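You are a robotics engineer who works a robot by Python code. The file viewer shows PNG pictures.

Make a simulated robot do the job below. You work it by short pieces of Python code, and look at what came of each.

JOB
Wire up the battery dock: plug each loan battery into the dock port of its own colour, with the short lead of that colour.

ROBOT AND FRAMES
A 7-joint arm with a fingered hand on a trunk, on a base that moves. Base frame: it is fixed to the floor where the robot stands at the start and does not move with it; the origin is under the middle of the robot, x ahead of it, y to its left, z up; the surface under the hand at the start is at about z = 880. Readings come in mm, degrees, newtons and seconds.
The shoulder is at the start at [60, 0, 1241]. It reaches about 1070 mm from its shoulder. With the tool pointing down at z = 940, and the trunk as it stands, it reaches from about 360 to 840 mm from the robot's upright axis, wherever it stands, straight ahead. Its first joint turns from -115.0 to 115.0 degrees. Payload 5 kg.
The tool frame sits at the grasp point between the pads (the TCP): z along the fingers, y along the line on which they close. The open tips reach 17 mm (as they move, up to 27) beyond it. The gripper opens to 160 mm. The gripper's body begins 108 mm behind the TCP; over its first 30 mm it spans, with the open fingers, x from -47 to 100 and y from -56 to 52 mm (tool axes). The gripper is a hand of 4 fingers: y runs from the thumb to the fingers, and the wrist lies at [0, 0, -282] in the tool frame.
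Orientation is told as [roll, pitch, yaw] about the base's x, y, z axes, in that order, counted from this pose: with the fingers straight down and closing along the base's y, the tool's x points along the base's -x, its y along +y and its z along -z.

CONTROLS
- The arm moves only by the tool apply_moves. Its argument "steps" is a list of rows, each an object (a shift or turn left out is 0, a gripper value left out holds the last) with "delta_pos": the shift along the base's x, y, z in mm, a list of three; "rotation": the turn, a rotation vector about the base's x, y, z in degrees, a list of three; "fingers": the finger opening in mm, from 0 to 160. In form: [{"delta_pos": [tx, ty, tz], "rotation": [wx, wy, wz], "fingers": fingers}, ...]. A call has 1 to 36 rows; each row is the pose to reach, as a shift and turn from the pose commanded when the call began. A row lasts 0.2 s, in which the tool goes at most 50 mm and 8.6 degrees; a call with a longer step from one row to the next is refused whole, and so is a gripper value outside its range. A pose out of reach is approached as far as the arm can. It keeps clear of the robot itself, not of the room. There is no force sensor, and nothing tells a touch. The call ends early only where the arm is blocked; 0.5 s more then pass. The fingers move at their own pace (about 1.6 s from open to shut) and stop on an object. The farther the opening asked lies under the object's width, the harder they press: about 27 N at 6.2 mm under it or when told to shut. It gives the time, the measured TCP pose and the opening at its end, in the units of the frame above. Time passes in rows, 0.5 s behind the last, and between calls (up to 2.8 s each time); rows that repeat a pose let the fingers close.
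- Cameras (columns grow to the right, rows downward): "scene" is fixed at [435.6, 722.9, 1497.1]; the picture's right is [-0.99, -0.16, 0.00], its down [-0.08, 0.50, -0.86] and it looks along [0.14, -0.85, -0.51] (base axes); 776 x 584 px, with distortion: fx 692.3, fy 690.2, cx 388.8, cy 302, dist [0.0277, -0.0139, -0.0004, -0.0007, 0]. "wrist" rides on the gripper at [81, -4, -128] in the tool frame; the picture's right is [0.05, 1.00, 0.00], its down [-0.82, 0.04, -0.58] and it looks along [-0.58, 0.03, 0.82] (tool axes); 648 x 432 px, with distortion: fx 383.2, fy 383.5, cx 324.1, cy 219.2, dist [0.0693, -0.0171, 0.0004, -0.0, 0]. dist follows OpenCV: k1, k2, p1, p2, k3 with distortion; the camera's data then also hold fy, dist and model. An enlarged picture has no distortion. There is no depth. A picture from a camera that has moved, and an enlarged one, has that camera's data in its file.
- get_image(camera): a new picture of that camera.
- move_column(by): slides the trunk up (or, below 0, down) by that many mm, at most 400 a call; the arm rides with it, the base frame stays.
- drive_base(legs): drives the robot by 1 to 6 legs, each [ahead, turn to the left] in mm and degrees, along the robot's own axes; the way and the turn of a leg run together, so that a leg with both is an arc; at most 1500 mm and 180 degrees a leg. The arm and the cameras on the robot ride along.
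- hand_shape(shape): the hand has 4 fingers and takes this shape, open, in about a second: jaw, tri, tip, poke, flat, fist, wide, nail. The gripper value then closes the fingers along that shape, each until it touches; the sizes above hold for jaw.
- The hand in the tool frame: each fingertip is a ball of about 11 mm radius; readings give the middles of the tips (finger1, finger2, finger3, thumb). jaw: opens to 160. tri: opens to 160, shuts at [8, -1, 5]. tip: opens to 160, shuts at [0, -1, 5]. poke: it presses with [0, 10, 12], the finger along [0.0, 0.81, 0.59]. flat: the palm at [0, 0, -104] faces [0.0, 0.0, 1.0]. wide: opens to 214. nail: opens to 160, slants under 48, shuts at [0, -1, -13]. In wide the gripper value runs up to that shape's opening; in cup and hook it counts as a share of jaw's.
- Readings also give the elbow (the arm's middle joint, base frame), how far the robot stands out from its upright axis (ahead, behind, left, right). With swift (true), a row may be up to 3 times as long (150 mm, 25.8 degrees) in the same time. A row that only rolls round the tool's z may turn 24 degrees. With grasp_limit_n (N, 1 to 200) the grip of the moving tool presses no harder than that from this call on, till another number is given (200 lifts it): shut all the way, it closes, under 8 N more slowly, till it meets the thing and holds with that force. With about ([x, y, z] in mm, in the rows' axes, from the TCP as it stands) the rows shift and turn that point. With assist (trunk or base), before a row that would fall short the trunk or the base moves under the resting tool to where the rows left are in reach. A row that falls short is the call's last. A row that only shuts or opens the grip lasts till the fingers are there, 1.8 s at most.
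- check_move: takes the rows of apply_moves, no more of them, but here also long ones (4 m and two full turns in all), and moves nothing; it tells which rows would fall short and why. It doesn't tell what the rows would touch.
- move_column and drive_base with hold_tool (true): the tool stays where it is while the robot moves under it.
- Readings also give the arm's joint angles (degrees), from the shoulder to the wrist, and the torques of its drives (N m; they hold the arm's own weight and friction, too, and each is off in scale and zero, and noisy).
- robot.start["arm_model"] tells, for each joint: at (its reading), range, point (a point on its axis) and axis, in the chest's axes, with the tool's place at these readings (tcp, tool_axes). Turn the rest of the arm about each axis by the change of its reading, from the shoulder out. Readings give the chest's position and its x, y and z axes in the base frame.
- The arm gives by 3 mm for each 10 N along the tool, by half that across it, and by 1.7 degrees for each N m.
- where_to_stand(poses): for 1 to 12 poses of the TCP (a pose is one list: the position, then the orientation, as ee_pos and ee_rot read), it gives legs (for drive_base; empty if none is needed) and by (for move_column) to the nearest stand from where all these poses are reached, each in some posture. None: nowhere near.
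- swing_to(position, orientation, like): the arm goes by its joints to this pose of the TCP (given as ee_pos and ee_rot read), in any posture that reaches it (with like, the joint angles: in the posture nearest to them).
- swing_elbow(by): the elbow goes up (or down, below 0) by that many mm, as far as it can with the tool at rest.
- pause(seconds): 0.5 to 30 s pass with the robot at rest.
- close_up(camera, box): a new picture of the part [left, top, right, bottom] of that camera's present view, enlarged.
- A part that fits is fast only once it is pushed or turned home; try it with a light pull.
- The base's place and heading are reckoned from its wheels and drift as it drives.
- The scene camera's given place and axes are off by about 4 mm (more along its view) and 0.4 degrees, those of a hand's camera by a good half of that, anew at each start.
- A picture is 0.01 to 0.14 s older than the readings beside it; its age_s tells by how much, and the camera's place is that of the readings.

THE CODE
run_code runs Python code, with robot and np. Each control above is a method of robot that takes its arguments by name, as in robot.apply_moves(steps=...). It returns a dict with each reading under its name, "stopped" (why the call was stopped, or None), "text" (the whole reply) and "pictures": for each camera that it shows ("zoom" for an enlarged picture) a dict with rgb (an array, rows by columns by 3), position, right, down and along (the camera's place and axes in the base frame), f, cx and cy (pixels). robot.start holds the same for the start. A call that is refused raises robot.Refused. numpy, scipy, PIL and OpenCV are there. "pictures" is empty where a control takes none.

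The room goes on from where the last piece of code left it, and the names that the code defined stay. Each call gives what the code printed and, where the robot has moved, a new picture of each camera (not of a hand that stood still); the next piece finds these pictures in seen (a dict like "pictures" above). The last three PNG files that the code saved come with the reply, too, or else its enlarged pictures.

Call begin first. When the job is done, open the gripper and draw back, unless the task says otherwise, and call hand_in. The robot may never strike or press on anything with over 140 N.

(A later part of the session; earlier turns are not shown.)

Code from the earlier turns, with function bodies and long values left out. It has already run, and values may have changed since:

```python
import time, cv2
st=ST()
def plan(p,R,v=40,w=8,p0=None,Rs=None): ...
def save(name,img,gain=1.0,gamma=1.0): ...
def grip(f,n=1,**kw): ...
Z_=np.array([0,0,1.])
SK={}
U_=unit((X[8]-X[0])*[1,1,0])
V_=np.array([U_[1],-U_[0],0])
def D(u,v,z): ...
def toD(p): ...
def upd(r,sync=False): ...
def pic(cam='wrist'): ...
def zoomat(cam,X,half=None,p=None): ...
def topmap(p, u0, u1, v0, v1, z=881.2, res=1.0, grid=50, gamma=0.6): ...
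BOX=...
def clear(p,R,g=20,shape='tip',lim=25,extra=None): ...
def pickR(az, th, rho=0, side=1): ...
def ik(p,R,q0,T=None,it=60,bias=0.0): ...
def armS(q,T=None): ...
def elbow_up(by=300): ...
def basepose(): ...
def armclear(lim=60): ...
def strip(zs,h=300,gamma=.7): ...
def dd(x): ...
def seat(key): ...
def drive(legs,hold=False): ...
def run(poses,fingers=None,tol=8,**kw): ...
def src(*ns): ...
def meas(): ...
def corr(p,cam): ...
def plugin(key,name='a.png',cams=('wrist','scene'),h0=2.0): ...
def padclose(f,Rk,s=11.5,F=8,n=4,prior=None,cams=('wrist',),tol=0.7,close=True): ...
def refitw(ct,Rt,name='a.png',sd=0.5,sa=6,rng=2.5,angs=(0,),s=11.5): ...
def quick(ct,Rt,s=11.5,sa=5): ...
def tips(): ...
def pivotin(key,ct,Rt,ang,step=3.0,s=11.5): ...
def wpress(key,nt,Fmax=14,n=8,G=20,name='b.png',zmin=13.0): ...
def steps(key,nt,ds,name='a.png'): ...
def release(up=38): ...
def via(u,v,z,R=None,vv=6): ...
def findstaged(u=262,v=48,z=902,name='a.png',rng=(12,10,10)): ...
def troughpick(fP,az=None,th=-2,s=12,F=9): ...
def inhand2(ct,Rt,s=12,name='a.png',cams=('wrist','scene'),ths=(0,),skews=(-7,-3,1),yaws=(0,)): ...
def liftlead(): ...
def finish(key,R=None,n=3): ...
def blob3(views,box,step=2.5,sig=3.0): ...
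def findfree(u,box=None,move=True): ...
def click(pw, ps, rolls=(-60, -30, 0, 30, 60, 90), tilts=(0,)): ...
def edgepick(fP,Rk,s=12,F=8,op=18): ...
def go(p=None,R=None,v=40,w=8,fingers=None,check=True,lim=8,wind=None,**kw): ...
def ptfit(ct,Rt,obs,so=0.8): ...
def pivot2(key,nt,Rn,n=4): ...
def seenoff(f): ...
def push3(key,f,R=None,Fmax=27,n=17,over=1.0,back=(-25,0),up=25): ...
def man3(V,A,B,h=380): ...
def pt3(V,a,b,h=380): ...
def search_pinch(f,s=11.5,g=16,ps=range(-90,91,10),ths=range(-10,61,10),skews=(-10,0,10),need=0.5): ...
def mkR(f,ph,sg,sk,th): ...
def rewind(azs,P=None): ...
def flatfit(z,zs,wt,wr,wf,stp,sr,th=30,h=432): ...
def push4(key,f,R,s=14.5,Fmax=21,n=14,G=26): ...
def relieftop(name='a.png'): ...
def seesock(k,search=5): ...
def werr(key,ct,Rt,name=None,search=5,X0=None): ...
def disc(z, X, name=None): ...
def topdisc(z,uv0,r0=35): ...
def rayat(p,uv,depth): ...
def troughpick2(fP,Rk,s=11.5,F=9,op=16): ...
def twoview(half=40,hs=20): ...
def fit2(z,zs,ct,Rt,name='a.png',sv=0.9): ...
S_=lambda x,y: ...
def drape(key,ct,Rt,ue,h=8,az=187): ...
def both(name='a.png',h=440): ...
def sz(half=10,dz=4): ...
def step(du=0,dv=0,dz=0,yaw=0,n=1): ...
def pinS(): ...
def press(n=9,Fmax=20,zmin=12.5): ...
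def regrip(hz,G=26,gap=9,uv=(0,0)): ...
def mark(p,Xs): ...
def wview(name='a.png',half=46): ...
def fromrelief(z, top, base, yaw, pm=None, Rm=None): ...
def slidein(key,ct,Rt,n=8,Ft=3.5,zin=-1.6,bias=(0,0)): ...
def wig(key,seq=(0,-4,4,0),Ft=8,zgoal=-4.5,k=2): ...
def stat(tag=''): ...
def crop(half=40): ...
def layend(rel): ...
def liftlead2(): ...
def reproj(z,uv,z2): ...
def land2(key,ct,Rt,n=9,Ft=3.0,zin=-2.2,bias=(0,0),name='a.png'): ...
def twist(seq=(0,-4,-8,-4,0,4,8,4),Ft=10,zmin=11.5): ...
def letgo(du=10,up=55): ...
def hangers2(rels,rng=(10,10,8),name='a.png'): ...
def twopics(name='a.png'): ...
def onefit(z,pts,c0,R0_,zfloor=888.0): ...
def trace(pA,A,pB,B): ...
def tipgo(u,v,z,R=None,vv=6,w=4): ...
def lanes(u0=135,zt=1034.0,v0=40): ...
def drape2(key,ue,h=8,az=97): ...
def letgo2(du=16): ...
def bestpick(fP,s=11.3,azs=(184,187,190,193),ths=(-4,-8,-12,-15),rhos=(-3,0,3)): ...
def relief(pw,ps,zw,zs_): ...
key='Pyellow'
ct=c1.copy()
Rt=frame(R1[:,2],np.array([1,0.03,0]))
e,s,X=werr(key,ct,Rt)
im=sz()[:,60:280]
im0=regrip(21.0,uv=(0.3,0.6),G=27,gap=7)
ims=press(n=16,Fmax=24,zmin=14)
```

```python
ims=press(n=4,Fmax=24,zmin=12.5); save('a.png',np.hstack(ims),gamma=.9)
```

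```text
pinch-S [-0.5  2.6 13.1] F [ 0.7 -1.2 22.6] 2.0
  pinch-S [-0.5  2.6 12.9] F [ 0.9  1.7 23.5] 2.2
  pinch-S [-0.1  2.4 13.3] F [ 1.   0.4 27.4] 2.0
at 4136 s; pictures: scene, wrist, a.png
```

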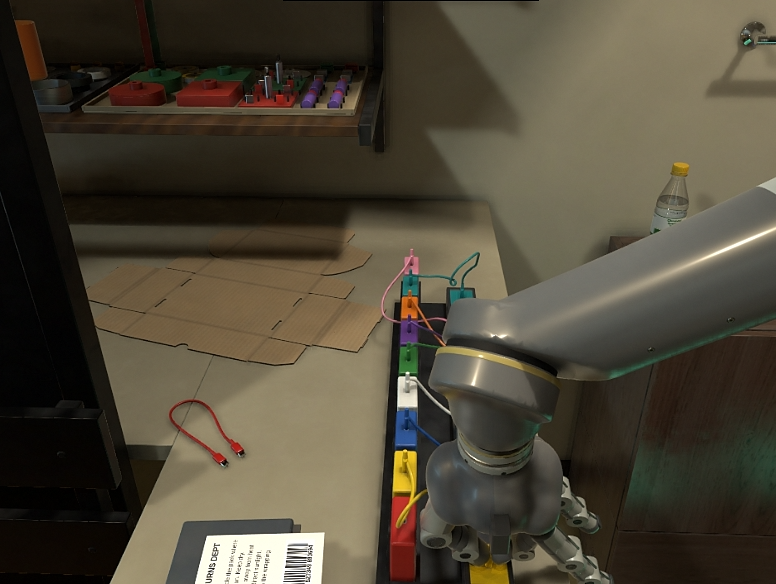

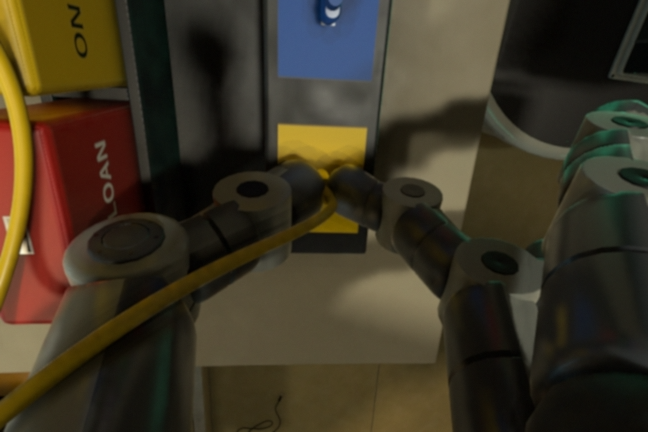

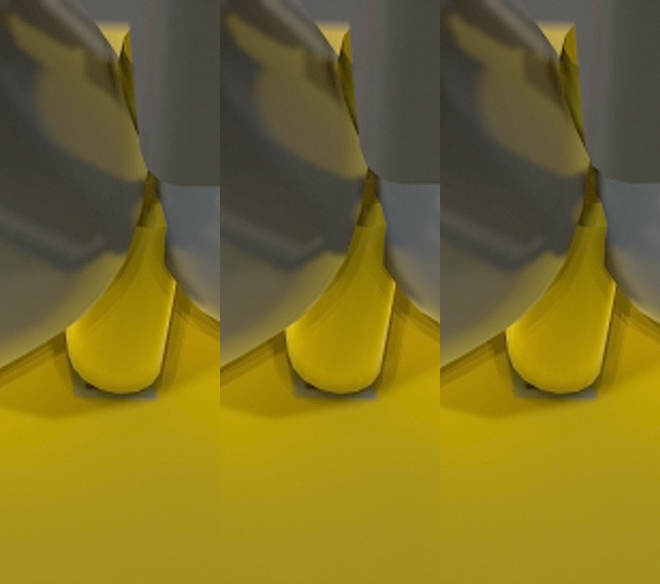

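```python
e=meas()[0]-st.p; run([(st.p+Z_*min(max(e[2],0),12)+Z_*1.5,st.R)],tol=20); grip(10,1)
run(plan(st.p+U_*22+Z_*4,st.R,v=4),tol=20); w1=pic('wrist'); run(plan(st.p+U_*25+Z_*10-V_*10,st.R,v=6),tol=20); w2=pic('wrist'); print(st.last['joint angles']); armclear(); save('a.png',strip([w1,w2],400),gamma=.7)
```

```text
[-64.0, 67.2, -50.7, 83.4, 21.8, 71.5, 161.0]
clear [(19.1, 'thumb', 'dock'), (20.7, 'finger', 'dock'), (28.6, 'thumb', 'bats'), (50.9, 'thumb', 'rack'), (55.1, 'thumb', 'tray')] elbow [ 383.32 -338.48 1421.3 ]
at 4141 s; pictures: scene, wrist, a.png
```

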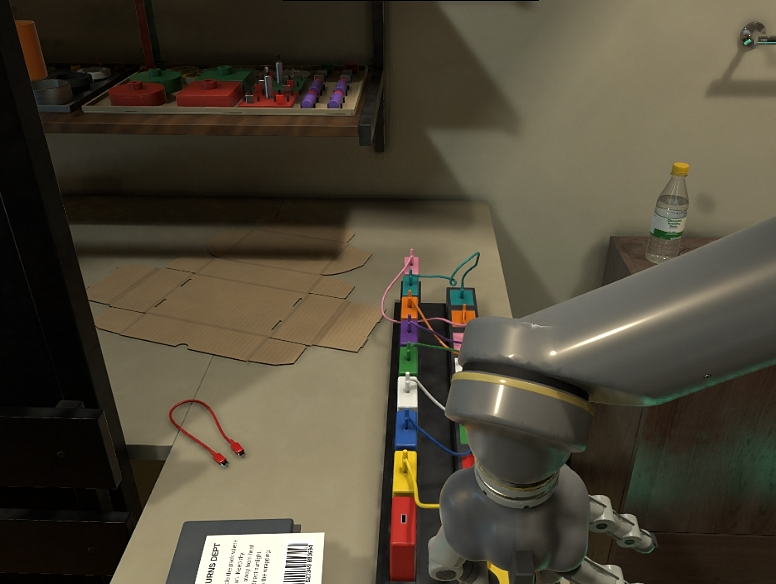

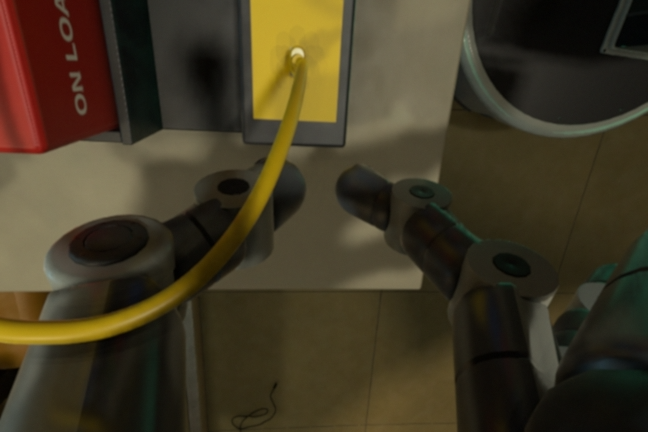

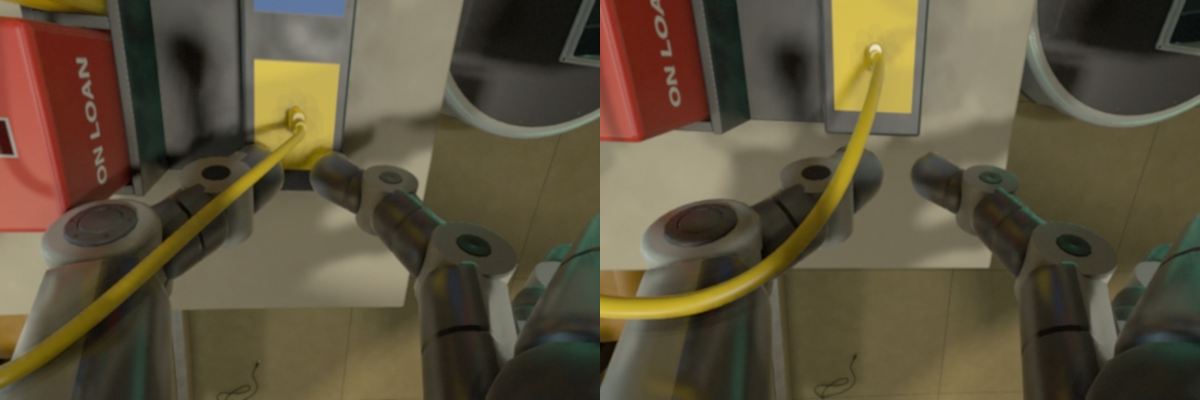

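```python
go(D(318,-75,975),v=8); w1=pic('wrist'); go(D(305,-110,1060),pickR(290,5,0),v=12,w=4); w2=pic('wrist'); rewind([290,7,97,187],P=D(250,-140,1160)); go(D(255,-60,1075),pickR(187,-12,0),v=15); upd(robot.pause(seconds=0.5)); seat(key)
z1=zoomat('wrist',SK[key]+Z_*10,36); f=plugin(key,name='b.png'); save('a.png',strip([w1,z1,zoomat('scene',D(240,30,980),110)],400),gamma=.7)
```

```text
[-43.4, 12.4, -18.3, 118.5, -10.5, 58.4, -88.9] [ 150.04 -449.74 1664.7 ]
Pyellow showing -0.9 lean u,v [-0.2 -0.7] rear [-0.46 -0.11 15.62] score 0.55
at 4159 s; pictures: scene, wrist, b.png, a.png
```

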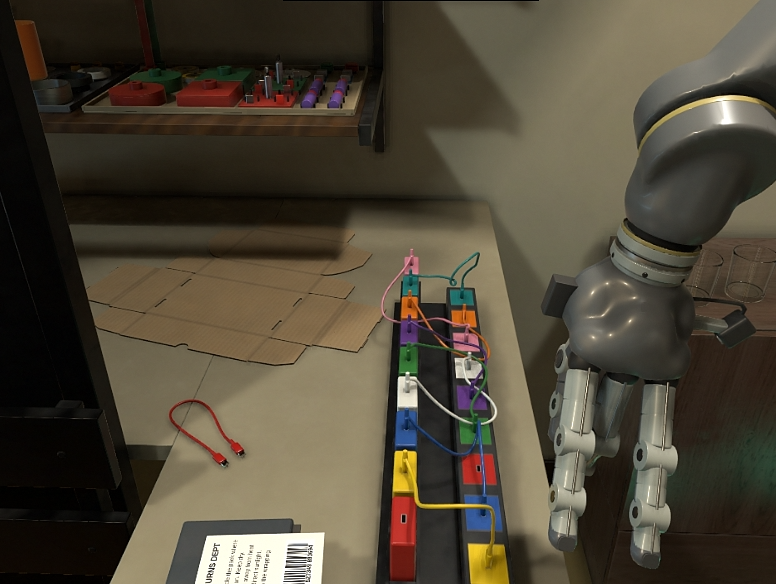

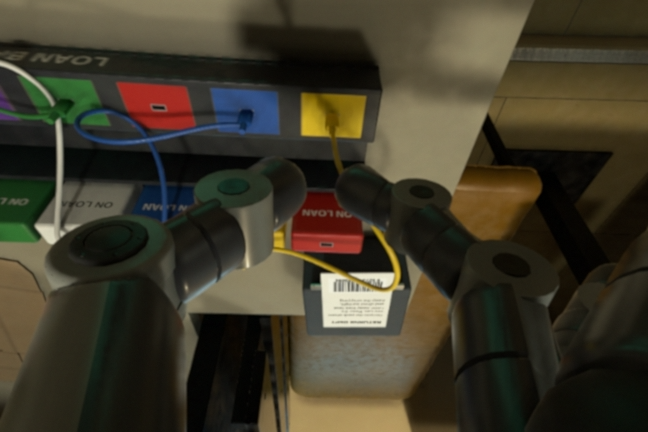

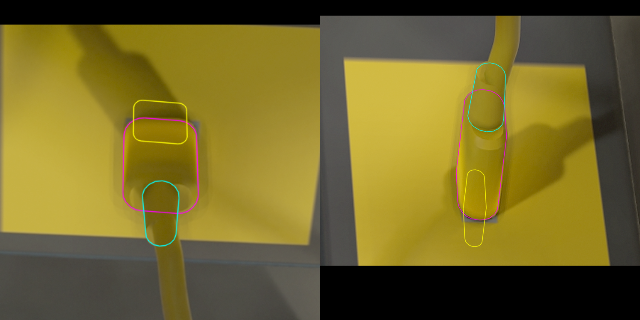

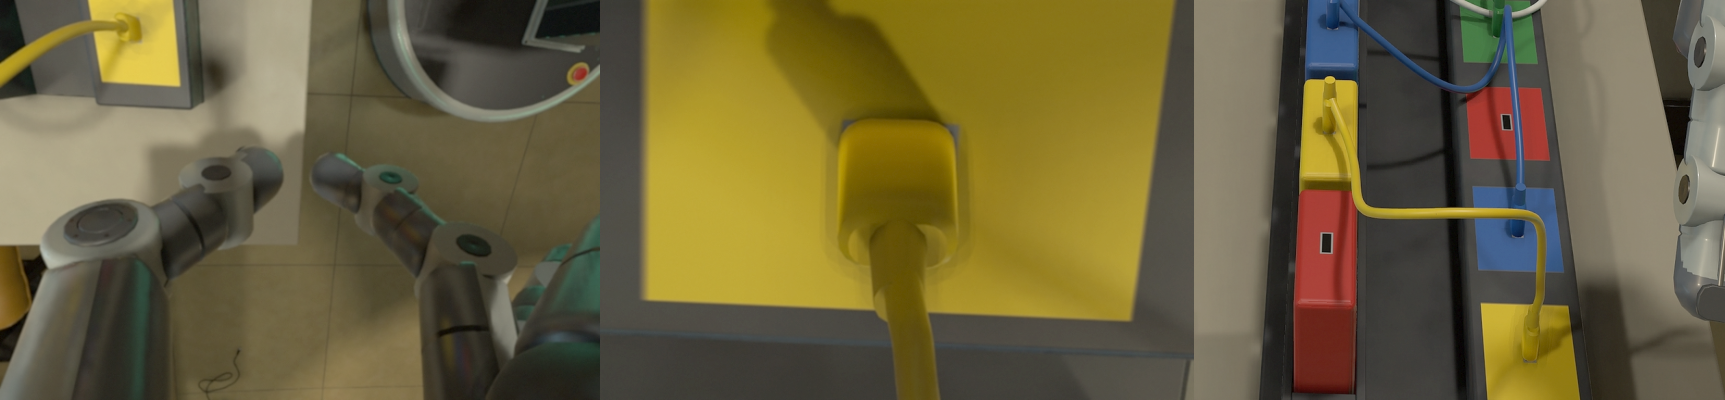

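```python
go(D(225,-110,1130),pickR(187,-25,0),v=15); upd(robot.pause(seconds=0.5)); zw=pic('wrist'); zc=zoomat('scene',D(200,35,975),110)
save('a.png',cv2.resize(zw['rgb'],(1296,864)),gamma=.6); save('b.png',zc['rgb'],gamma=.7)
```

```text
at 4162 s; pictures: scene, wrist, a.png, b.png
```

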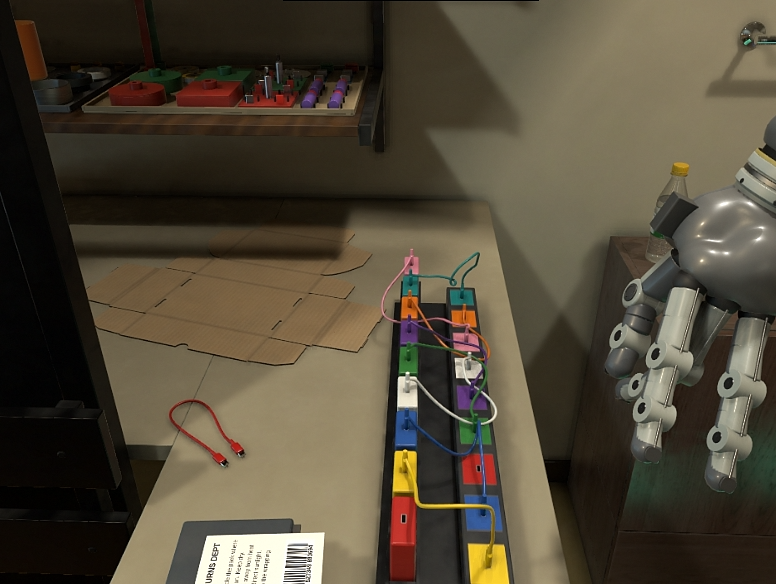

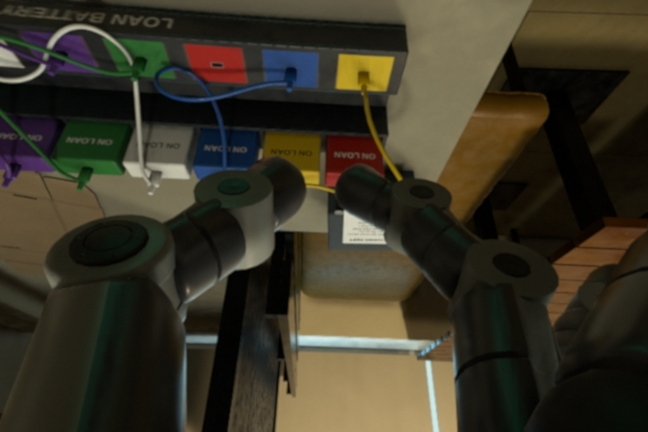

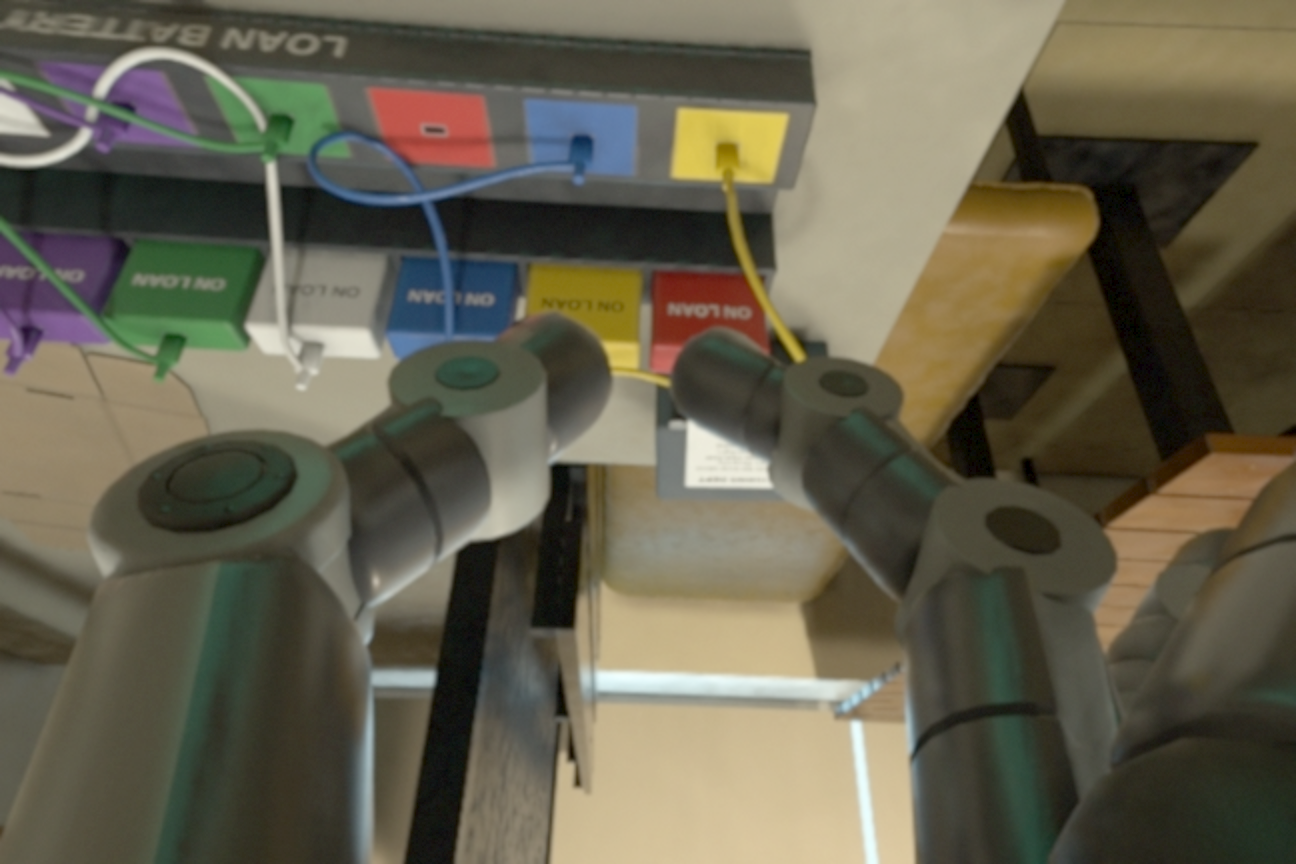

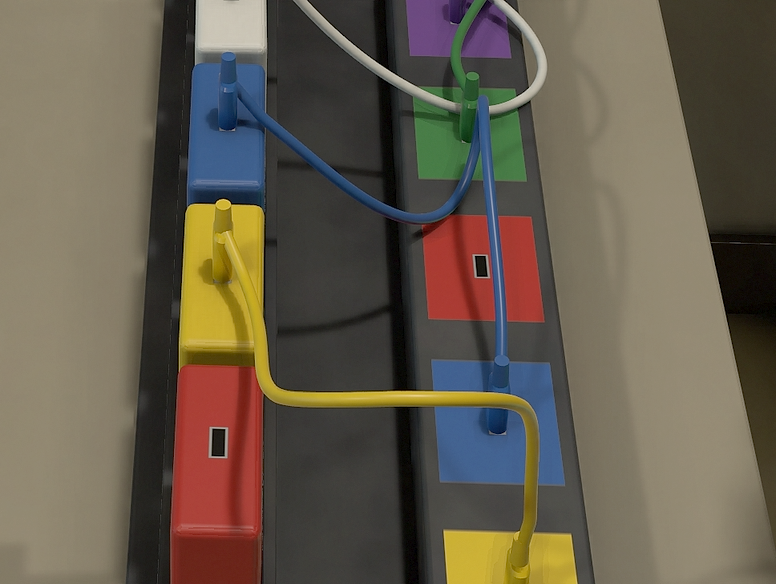

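```python
BL=trace(zw,np.array([(449,330),(445,260),(432,210),(405,165),(360,138),(322,143),(313,165),(335,190),(385,202),(440,194),(500,175),(560,165)])/2,zc,[(240,92),(270,125),(310,160),(355,192),(400,215),(430,219),(455,203),(470,170),(479,130),(483,100),(487,150),(494,220),(499,300),(501,355)])
go(D(255,20,1200),pickR(187,0,0),v=15); go(D(255,95,1200),v=15); upd(robot.pause(seconds=0.5)); zw=pic('wrist'); save('a.png',cv2.resize(zw['rgb'],(1296,864)),gamma=.6)
```

```text
[135.2  68.3 979.8] 0.12
[146.8   4.2 993.4] 0.08
[136.1   7.6 962.5] 0.07
[124.4  -2.2 947.2] 0.01
[ 90.5  21.6 904. ] 0.07
[ 88.5  -3.6 939. ] 0.01
[ 86.7  -1.7 950.4] 0.04
[ 98.   -0.5 962.8] 0.04
[117.8   2.8 964.5] 0.02
[140.9  -0.2 960.6] 0.25
[164.6  -1.2 948.6] 0.19
[189.7  -1.  940.1] 0.29
at 4166 s; pictures: scene, wrist, a.png
```

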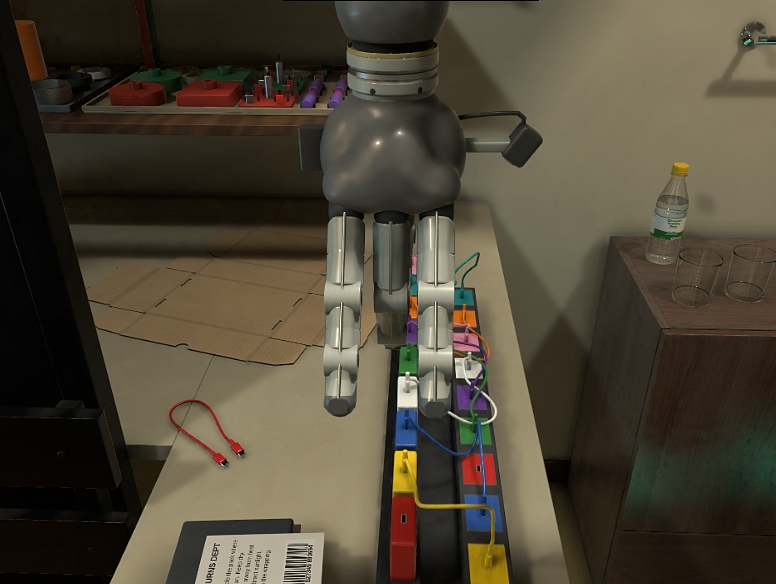

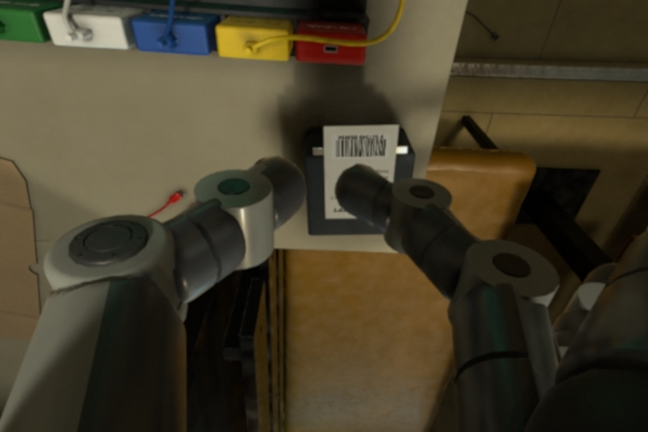

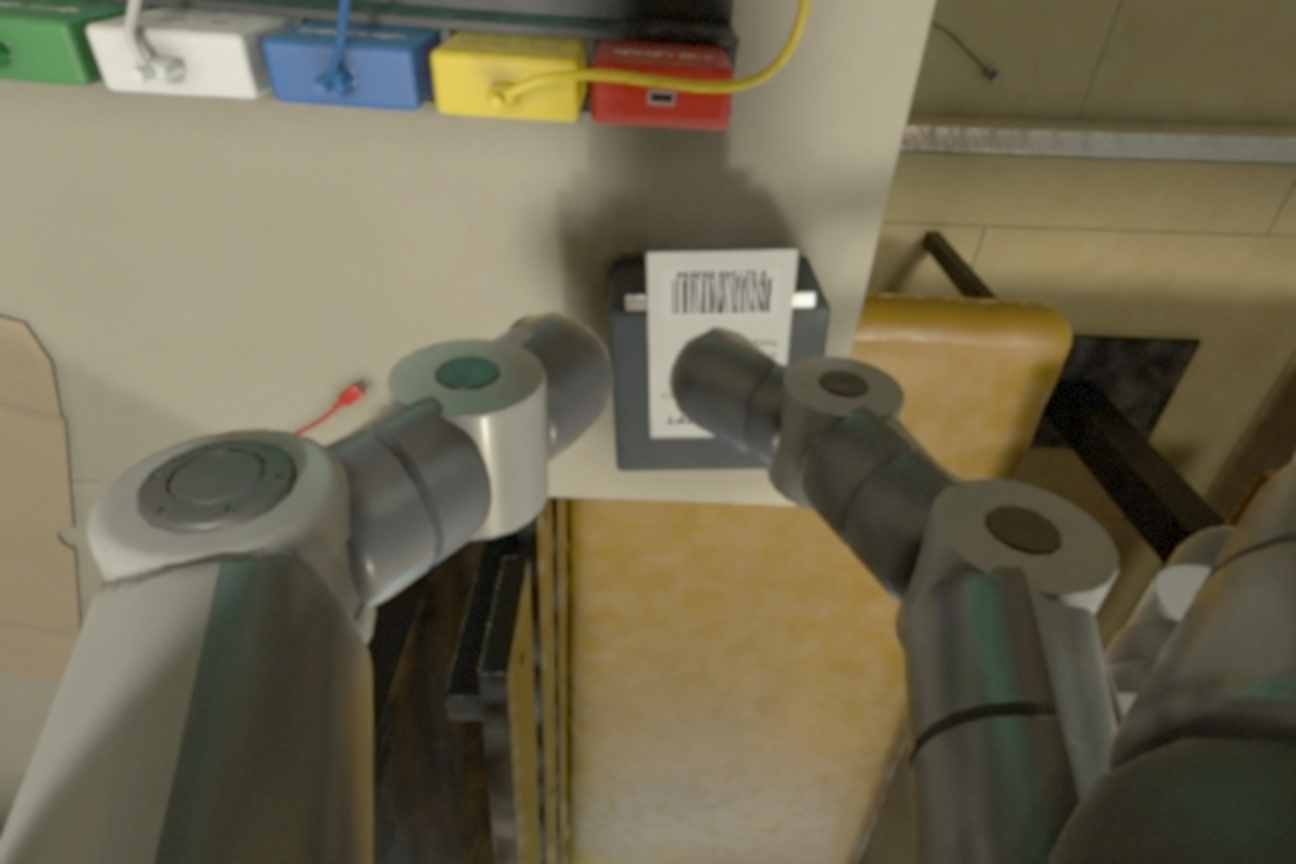

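```python
go(D(255,15,1200),v=15); upd(robot.pause(seconds=0.5)); zw=zoomat('wrist',D(265,45,990),110); save('a.png',zw['rgb'],gamma=.6)
```

```text
at 4168 s; pictures: scene, wrist, a.png
```

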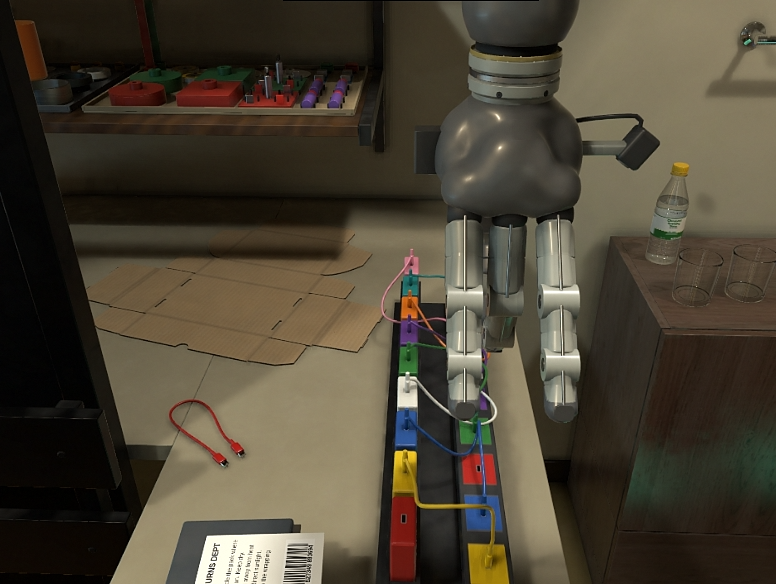

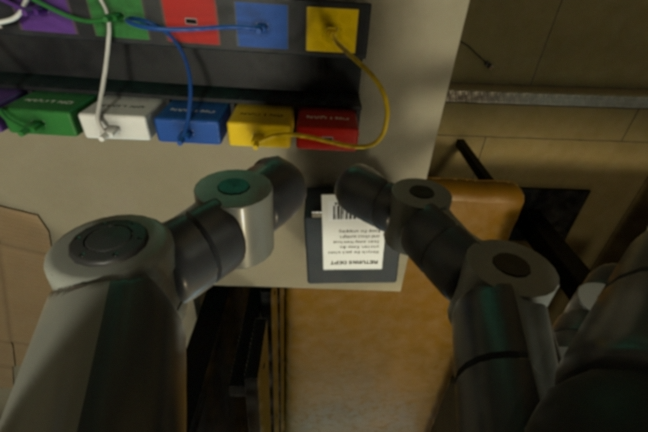

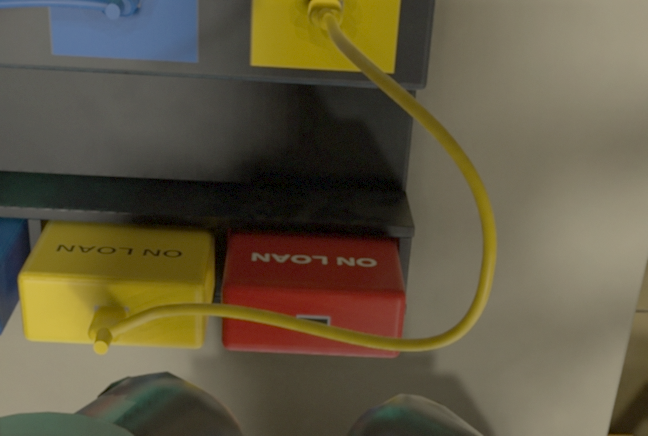

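```python
YL=trace(zc,[(240,260),(255,305),(262,350),(268,385),(290,398),(350,400),(420,398),(490,400),(525,408),(532,440),(531,490)],zw,[(112,331),(150,315),(200,310),(260,316),(330,332),(400,345),(450,338),(480,300),(490,240),(480,190),(450,145),(400,97),(355,57),(333,28)])
```

```text
[208.7  79.2 995. ] 0.14
[227.8  74.5 996.3] 0.1
[ 254.2   72.5 1006.1] 0.05
[ 279.6   71.  1019.9] 0.08
[ 294.    65.8 1030.9] 0.11
[ 304.1   51.5 1041.7] 0.13
[ 305.6   34.7 1044.6] 0.19
[ 298.8   16.7 1037.3] 0.0
[ 283.9    5.5 1018.9] 0.02
[272.9   1.  995.3] 0.01
[266.8  -1.1 969.4] 0.05
at 4168 s; pictures: none, as the robot has not moved
```

```python
st.col='red'; st.keep=None; go(D(150,20,1210),pickR(110,0,5),v=20); upd(robot.hand_shape(shape='nail')); grip(14,1)
r=drive([[215,0]],hold=True); st.p,st.R=meas(); print(basepose())
go(D(20,230,1150),pickR(30,0,9),v=20); go(D(10,270,1060),pickR(345,0,9),v=15); go(D(20,280,1000),v=12); upd(robot.pause(seconds=0.5)); armclear(); print(st.last['joint angles'])
zw=pic('wrist'); zs_=zoomat('scene',D(30,350,883),70); save('a.png',np.hstack([topmap(zw,-70,130,260,440,z=883.2,res=0.35,grid=20),topmap(zs_,-70,130,260,440,z=883.2,res=0.35,grid=20)]))
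```

```text
drive None base (u,v),heading (array([  76.12, -400.49]), np.float64(-5.144033831181529)) tool [ 151.7    19.88 1210.53] err [-0.33  1.67  0.53]
(array([  76.12, -400.49]), np.float64(-5.144033831181529))
clear [(44.3, 'cam', 'panel'), (52.6, 'body', 'panel'), (53.2, 'fore', 'panel')] elbow [ 241.23  -17.43 1436.  ]
[-38.8, 65.7, -56.9, 83.6, 28.7, 72.5, 61.3]
at 4187 s; pictures: scene, wrist, a.png
```

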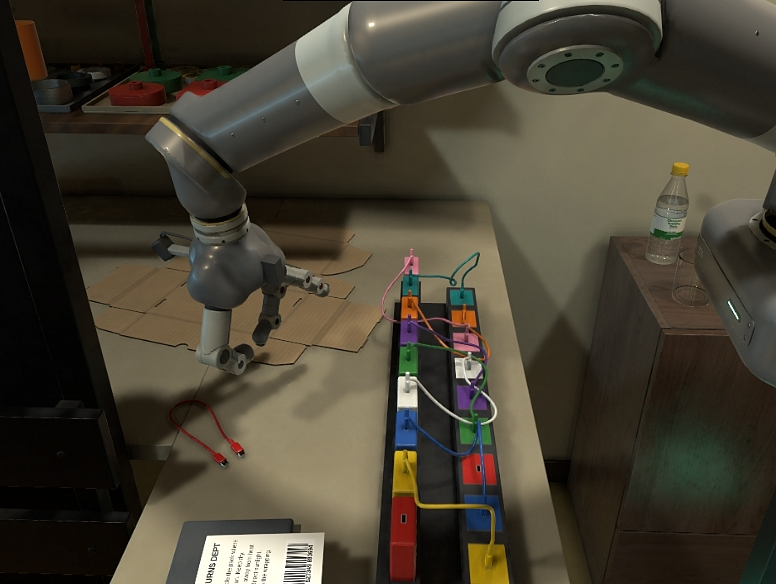

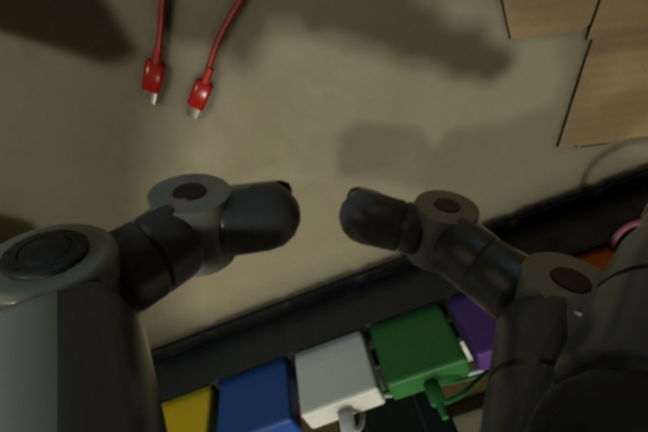

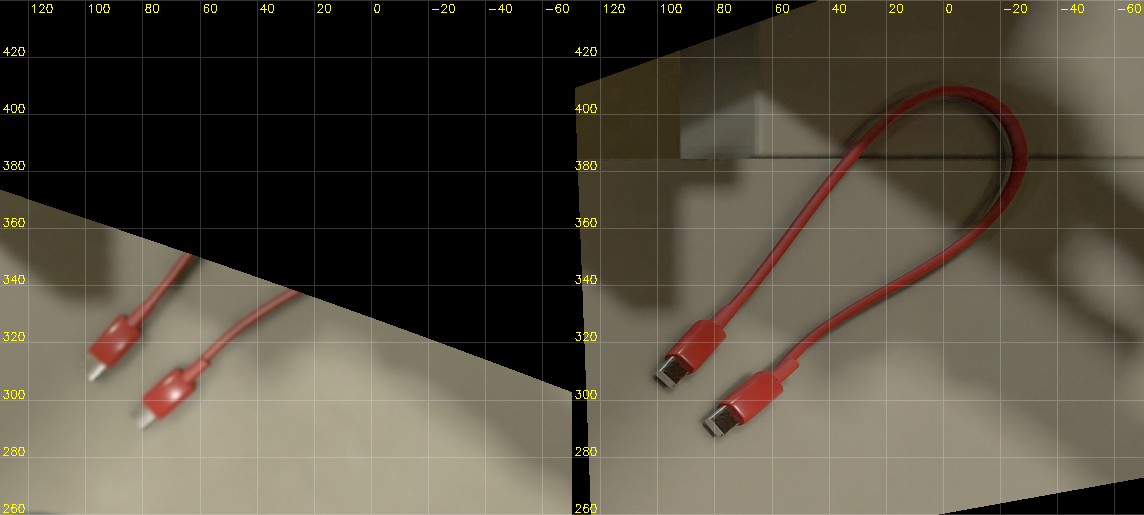

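```python
go(D(-10,280,1030),pickR(30,0,9),v=15); elbow_up(150)
for az,pt in ((25,(-25.5,394)),(35,(-23.5,398)),(45,(-20,402)),(55,(-16,405))):
    R2_=pickR(az,0,9); p=D(*pt,881.2)-R2_@np.array([0,-1.3,-1.5]); q,e=ik(p,R2_,st.last['joint angles'])
    print(az,np.round(q),round(e,1),[c for c in clear(p+Z_*12,R2_,14,'nail',60,armS(q)) if c[2][:5]!='table'][:4])
```

```text
elbow [393.6, 72.0, 1551.8] [-11.5, 43.4, -13.9, 91.6, -10.4, 48.5, 49.1] [-1.7  -1.49  0.45]
25 [ -7.  75. -14.  53.  -9.  58.  51.] 0.0 [(0.5, 'fore', 'panel'), (0.6, 'body', 'panel'), (21.2, 'thumb', 'panel'), (22.5, 'cam', 'panel')]
35 [ -6.  74. -11.  54. -11.  56.  43.] 0.0 [(2.4, 'fore', 'panel'), (2.5, 'body', 'panel'), (8.3, 'cam', 'panel'), (29.0, 'thumb', 'panel')]
45 [ -5.  74.  -8.  55. -13.  54.  35.] 0.0 [(-5.6, 'cam', 'panel'), (3.8, 'fore', 'panel'), (3.9, 'body', 'panel'), (35.1, 'thumb', 'panel')]
55 [ -3.  73.  -5.  56. -15.  52.  26.] 0.0 [(-17.7, 'cam', 'panel'), (5.8, 'fore', 'panel'), (5.9, 'body', 'panel'), (40.0, 'thumb', 'panel')]
at 4190 s; pictures: scene, wrist
```

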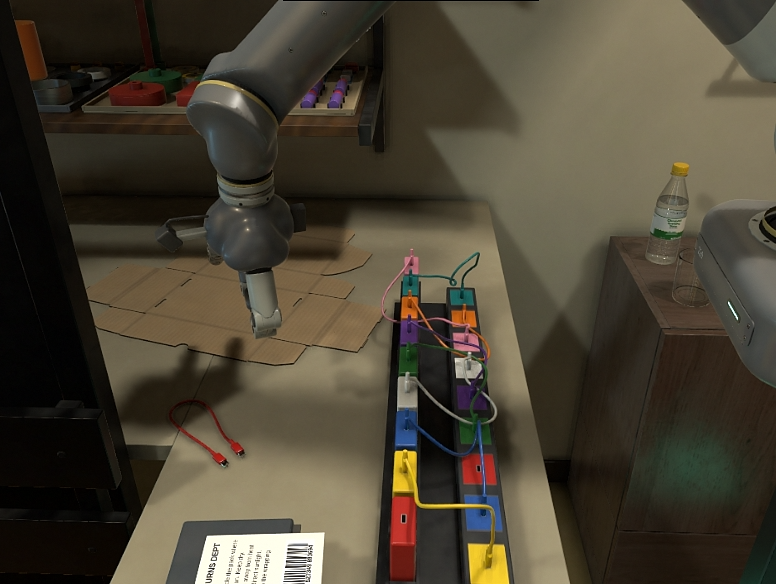

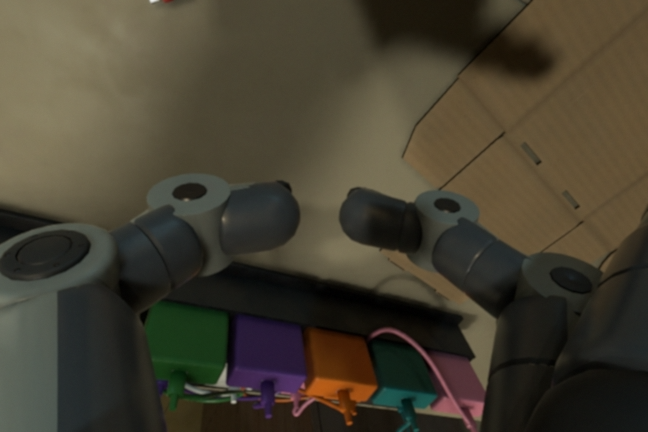

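```python
go(D(-40,230,1130),pickR(60,0,5),v=18); go(D(-40,230,1130),pickR(150,0,5),v=18); go(D(-40,240,1120),pickR(222,0,9),v=18)
r=drive([[70,0]],hold=True); st.p,st.R=meas(); print(st.last['joint angles'],st.last['chest position'])
for az,pt in ((205,(-25.5,394)),(215,(-23.5,398)),(225,(-20,402))):
    R2_=pickR(az,0,9); p=D(*pt,881.2)-R2_@np.array([0,-1.3,-1.5]); q,e=ik(p,R2_,st.last['joint angles'])
    print(az,np.round(q),round(e,1),[c for c in clear(p+Z_*12,R2_,14,'nail',60,armS(q)) if c[2][:5]!='table'][:4])
```

```text
drive None base (u,v),heading (array([  67.75, -331.39]), np.float64(-5.444033831181528)) tool [ -41.84  240.08 1119.94] err [ 0.31 -1.82 -0.06]
[34.7, 32.8, 32.9, 100.2, -31.5, 69.0, -147.1] [118.9, 10.4, 1295.4]
205 [  18.   71.   23.   65.  -34.   61. -127.] 0.0 [(-9.3, 'outer', 'panel'), (31.5, 'finger', 'panel'), (49.2, 'body', 'panel')]
215 [  17.   73.   24.   62.  -38.   65. -137.] 0.0 [(-0.0, 'outer', 'panel'), (35.4, 'finger', 'panel'), (44.5, 'body', 'panel')]
225 [  16.   74.   25.   59.  -41.   68. -146.] 0.0 [(7.0, 'outer', 'panel'), (38.6, 'body', 'panel'), (38.9, 'finger', 'panel')]
at 4199 s; pictures: scene, wrist
```

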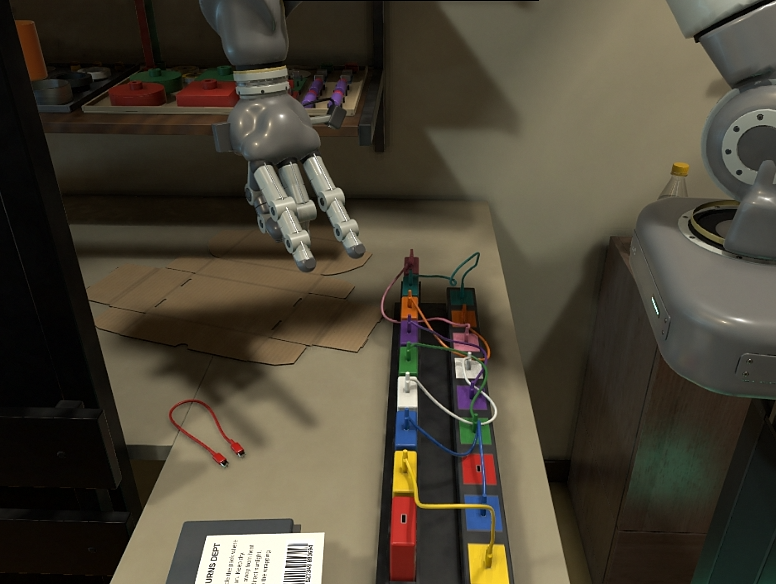

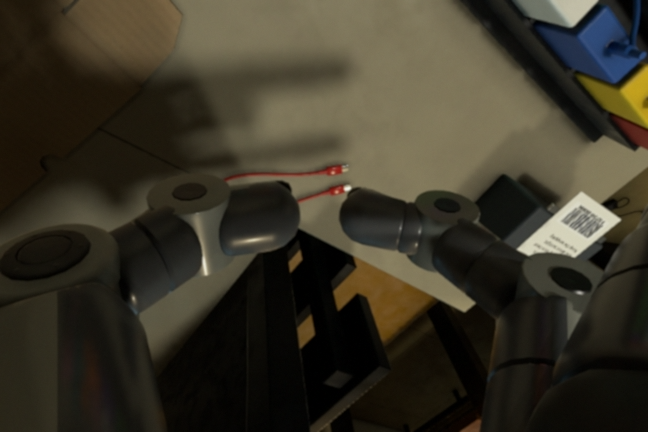

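```python
pw=pic('wrist'); ps=pic('scene')
m=topmap(pw,-100,150,250,470,res=0.4)
save('a.png',m,gamma=1); save('b.png',pw['rgb'],gamma=.6); save('c.png',ps['rgb'],gamma=.7)
print(BOX); print(toD(meas()[0]), basepose())
```

```text
{'table': [(-790, 406), (-88.5, 386), (852, 881.2)], 'table2': [(-790, 64), (386, 1500), (850, 881.2)], 'wall': [(-1500, -780), (-1500, 1500), (0, 2500)], 'dock': [(-302, 302), (-26, 26), (880, 921.2)], 'tray': [(-320, 320), (29, 112), (880, 888)], 'rack': [(-302, 302), (66, 102), (880, 930)], 'bats': [(-295, 295), (70.5, 97.5), (880, 981.2)], 'box': [(245, 370), (180, 308), (880, 953)], 'label': [(256, 342), (154, 200), (945, 958)], 'panel': [(64, 290), (400, 1500), (0, 1800)], 'shelf': [(-790, -358), (148, 1500), (1141, 1800)], 'cab': [(-900, -360), (-1500, -335), (0, 800)], 'cabstuff': [(-900, -430), (-1500, -380), (0, 1050)], 'apron': [(-790, 406), (-45, -15), (820, 851)], 'plBteal': [(np.float64(-203.10000000000005), np.float64(-192.10000000000005)), (np.float64(81.35000000000002), np.float64(87.35000000000002)), (np.float64(981.2), np.float64(1000.2))], 'bracket': [(-790, -350), (138, 178), (1105, 1800)], 'plBpink': [(np.float64(-269.50000000000006), np.float64(-258.50000000000006)), (np.float64(81.00000000000001), np.float64(87.00000000000001)), (np.float64(981.2), np.float64(1000.2))], 'plPpink': [(np.float64(-137.50000000000003), np.float64(-126.50000000000003)), (np.float64(-3.000000000000026), np.float64(2.999999999999974)), (np.float64(921.2), np.float64(940.2))], 'plBorange': [(np.float64(-137.50000000000003), np.float64(-126.50000000000003)), (np.float64(80.99999999999999), np.float64(86.99999999999999)), (np.float64(981.2), np.float64(1000.2))], 'plPorange': [(np.float64(-203.50000000000003), np.float64(-192.50000000000003)), (np.float64(-3.000000000000009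), np.float64(2.999999999999991)), (np.float64(921.2), np.float64(940.2))], 'plPteal': [(np.float64(-269.50000000000006), np.float64(-258.50000000000006)), (np.float64(-2.9999999999999956), np.float64(3.0000000000000044)), (np.float64(921.2), np.float64(940.2))], 'plBwhite': [(np.float64(60.50000000000003), np.float64(71.50000000000003)), (np.float64(80.99999999999994), np.float64(86.99999999999994)), (np.float64(981.2), np.float64(1000.2))], 'plPwhite': [(np.float64(-71.50000000000003), np.float64(-60.50000000000003)), (np.float64(-2.9999999999999845), np.float64(3.0000000000000155)), (np.float64(921.2), np.float64(940.2))], 'plBpurple': [(np.float64(-71.50000000000003), np.float64(-60.50000000000003)), (np.float64(80.99999999999999), np.float64(86.99999999999999)), (np.float64(981.2), np.float64(1000.2))], 'plPpurple': [(np.float64(-5.5), np.float64(5.5)), (np.float64(-3.0), np.float64(3.0)), (np.float64(921.2), np.float64(940.2))], 'plBgreen': [(np.float64(-5.500000000000008), np.float64(5.499999999999992)), (np.float64(81.00000000000007), np.float64(87.00000000000007)), (np.float64(981.2), np.float64(1000.2))], 'plPgreen': [(np.float64(60.50000000000003), np.float64(71.50000000000003)), (np.float64(-3.0000000000000155), np.float64(2.9999999999999845)), (np.float64(921.2), np.float64(940.2))], 'plBblue': [(np.float64(126.50000000000003), np.float64(137.50000000000003)), (np.float64(81.00000000000004), np.float64(87.00000000000004)), (np.float64(981.2), np.float64(1000.2))], 'plPblue': [(np.float64(192.50000000000003), np.float64(203.50000000000003)), (np.float64(-2.999999999999991), np.float64(3.000000000000009)), (np.float64(921.2), np.float64(940.2))], 'plByellow': [(np.float64(192.50000000000003), np.float64(203.50000000000003)), (np.float64(81.00000000000003), np.float64(87.00000000000003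)), (np.float64(981.2), np.float64(1000.2))], 'plPyellow': [(np.float64(258.50000000000006), np.float64(269.50000000000006)), (np.float64(-3.0000000000000044), np.float64(2.9999999999999956)), (np.float64(921.2), np.float64(940.2))]}
[ -41.84  240.08 1119.94] (array([  67.75, -331.39]), np.float64(-5.444033831181528))
at 4199 s; pictures: a.png, b.png, c.png
```

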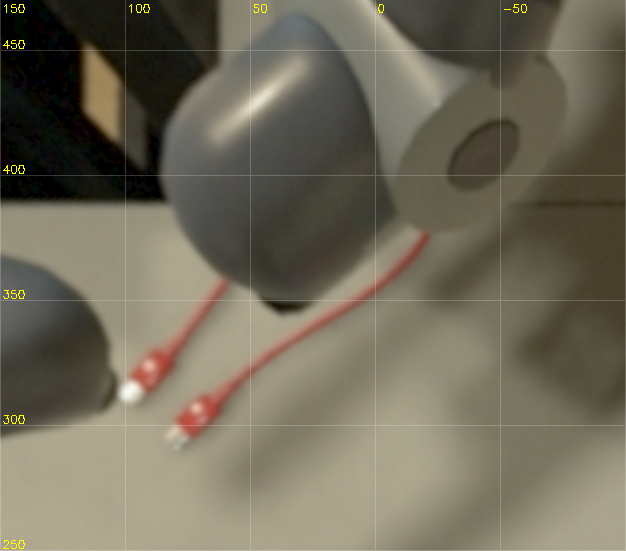

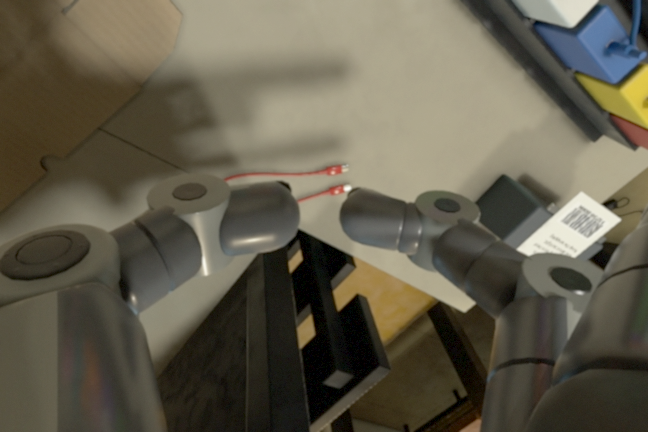

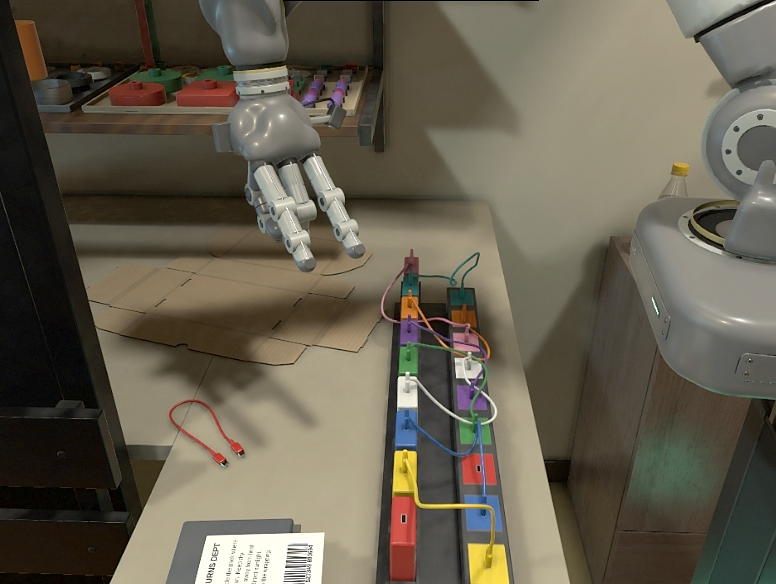

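```python
z=zoomat('scene',D(30,360,882),70)
m=topmap(z,-60,130,270,440,z=882.7,res=0.25,grid=20)
save('a.png',m,gamma=1)
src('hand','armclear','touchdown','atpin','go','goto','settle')
```

```text
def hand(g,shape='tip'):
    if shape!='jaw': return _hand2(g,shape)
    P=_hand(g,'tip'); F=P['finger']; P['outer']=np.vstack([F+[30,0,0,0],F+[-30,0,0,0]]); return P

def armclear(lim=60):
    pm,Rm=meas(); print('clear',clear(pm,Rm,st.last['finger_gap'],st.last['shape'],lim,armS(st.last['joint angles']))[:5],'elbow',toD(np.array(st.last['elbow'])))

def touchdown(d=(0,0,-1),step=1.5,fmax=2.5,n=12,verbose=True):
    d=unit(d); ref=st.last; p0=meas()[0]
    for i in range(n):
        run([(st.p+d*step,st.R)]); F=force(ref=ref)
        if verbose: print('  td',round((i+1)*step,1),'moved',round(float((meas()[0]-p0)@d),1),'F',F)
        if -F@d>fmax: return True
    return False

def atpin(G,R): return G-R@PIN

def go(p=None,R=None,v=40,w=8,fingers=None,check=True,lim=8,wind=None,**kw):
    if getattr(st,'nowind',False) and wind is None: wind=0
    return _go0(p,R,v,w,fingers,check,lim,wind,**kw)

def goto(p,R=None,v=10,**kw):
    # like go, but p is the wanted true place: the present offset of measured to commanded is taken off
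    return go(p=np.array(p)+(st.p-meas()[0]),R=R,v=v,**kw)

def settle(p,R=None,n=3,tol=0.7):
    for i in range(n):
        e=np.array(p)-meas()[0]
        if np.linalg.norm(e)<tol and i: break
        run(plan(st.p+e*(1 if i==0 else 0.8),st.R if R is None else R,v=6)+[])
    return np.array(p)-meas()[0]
at 4199 s; pictures: a.png
```

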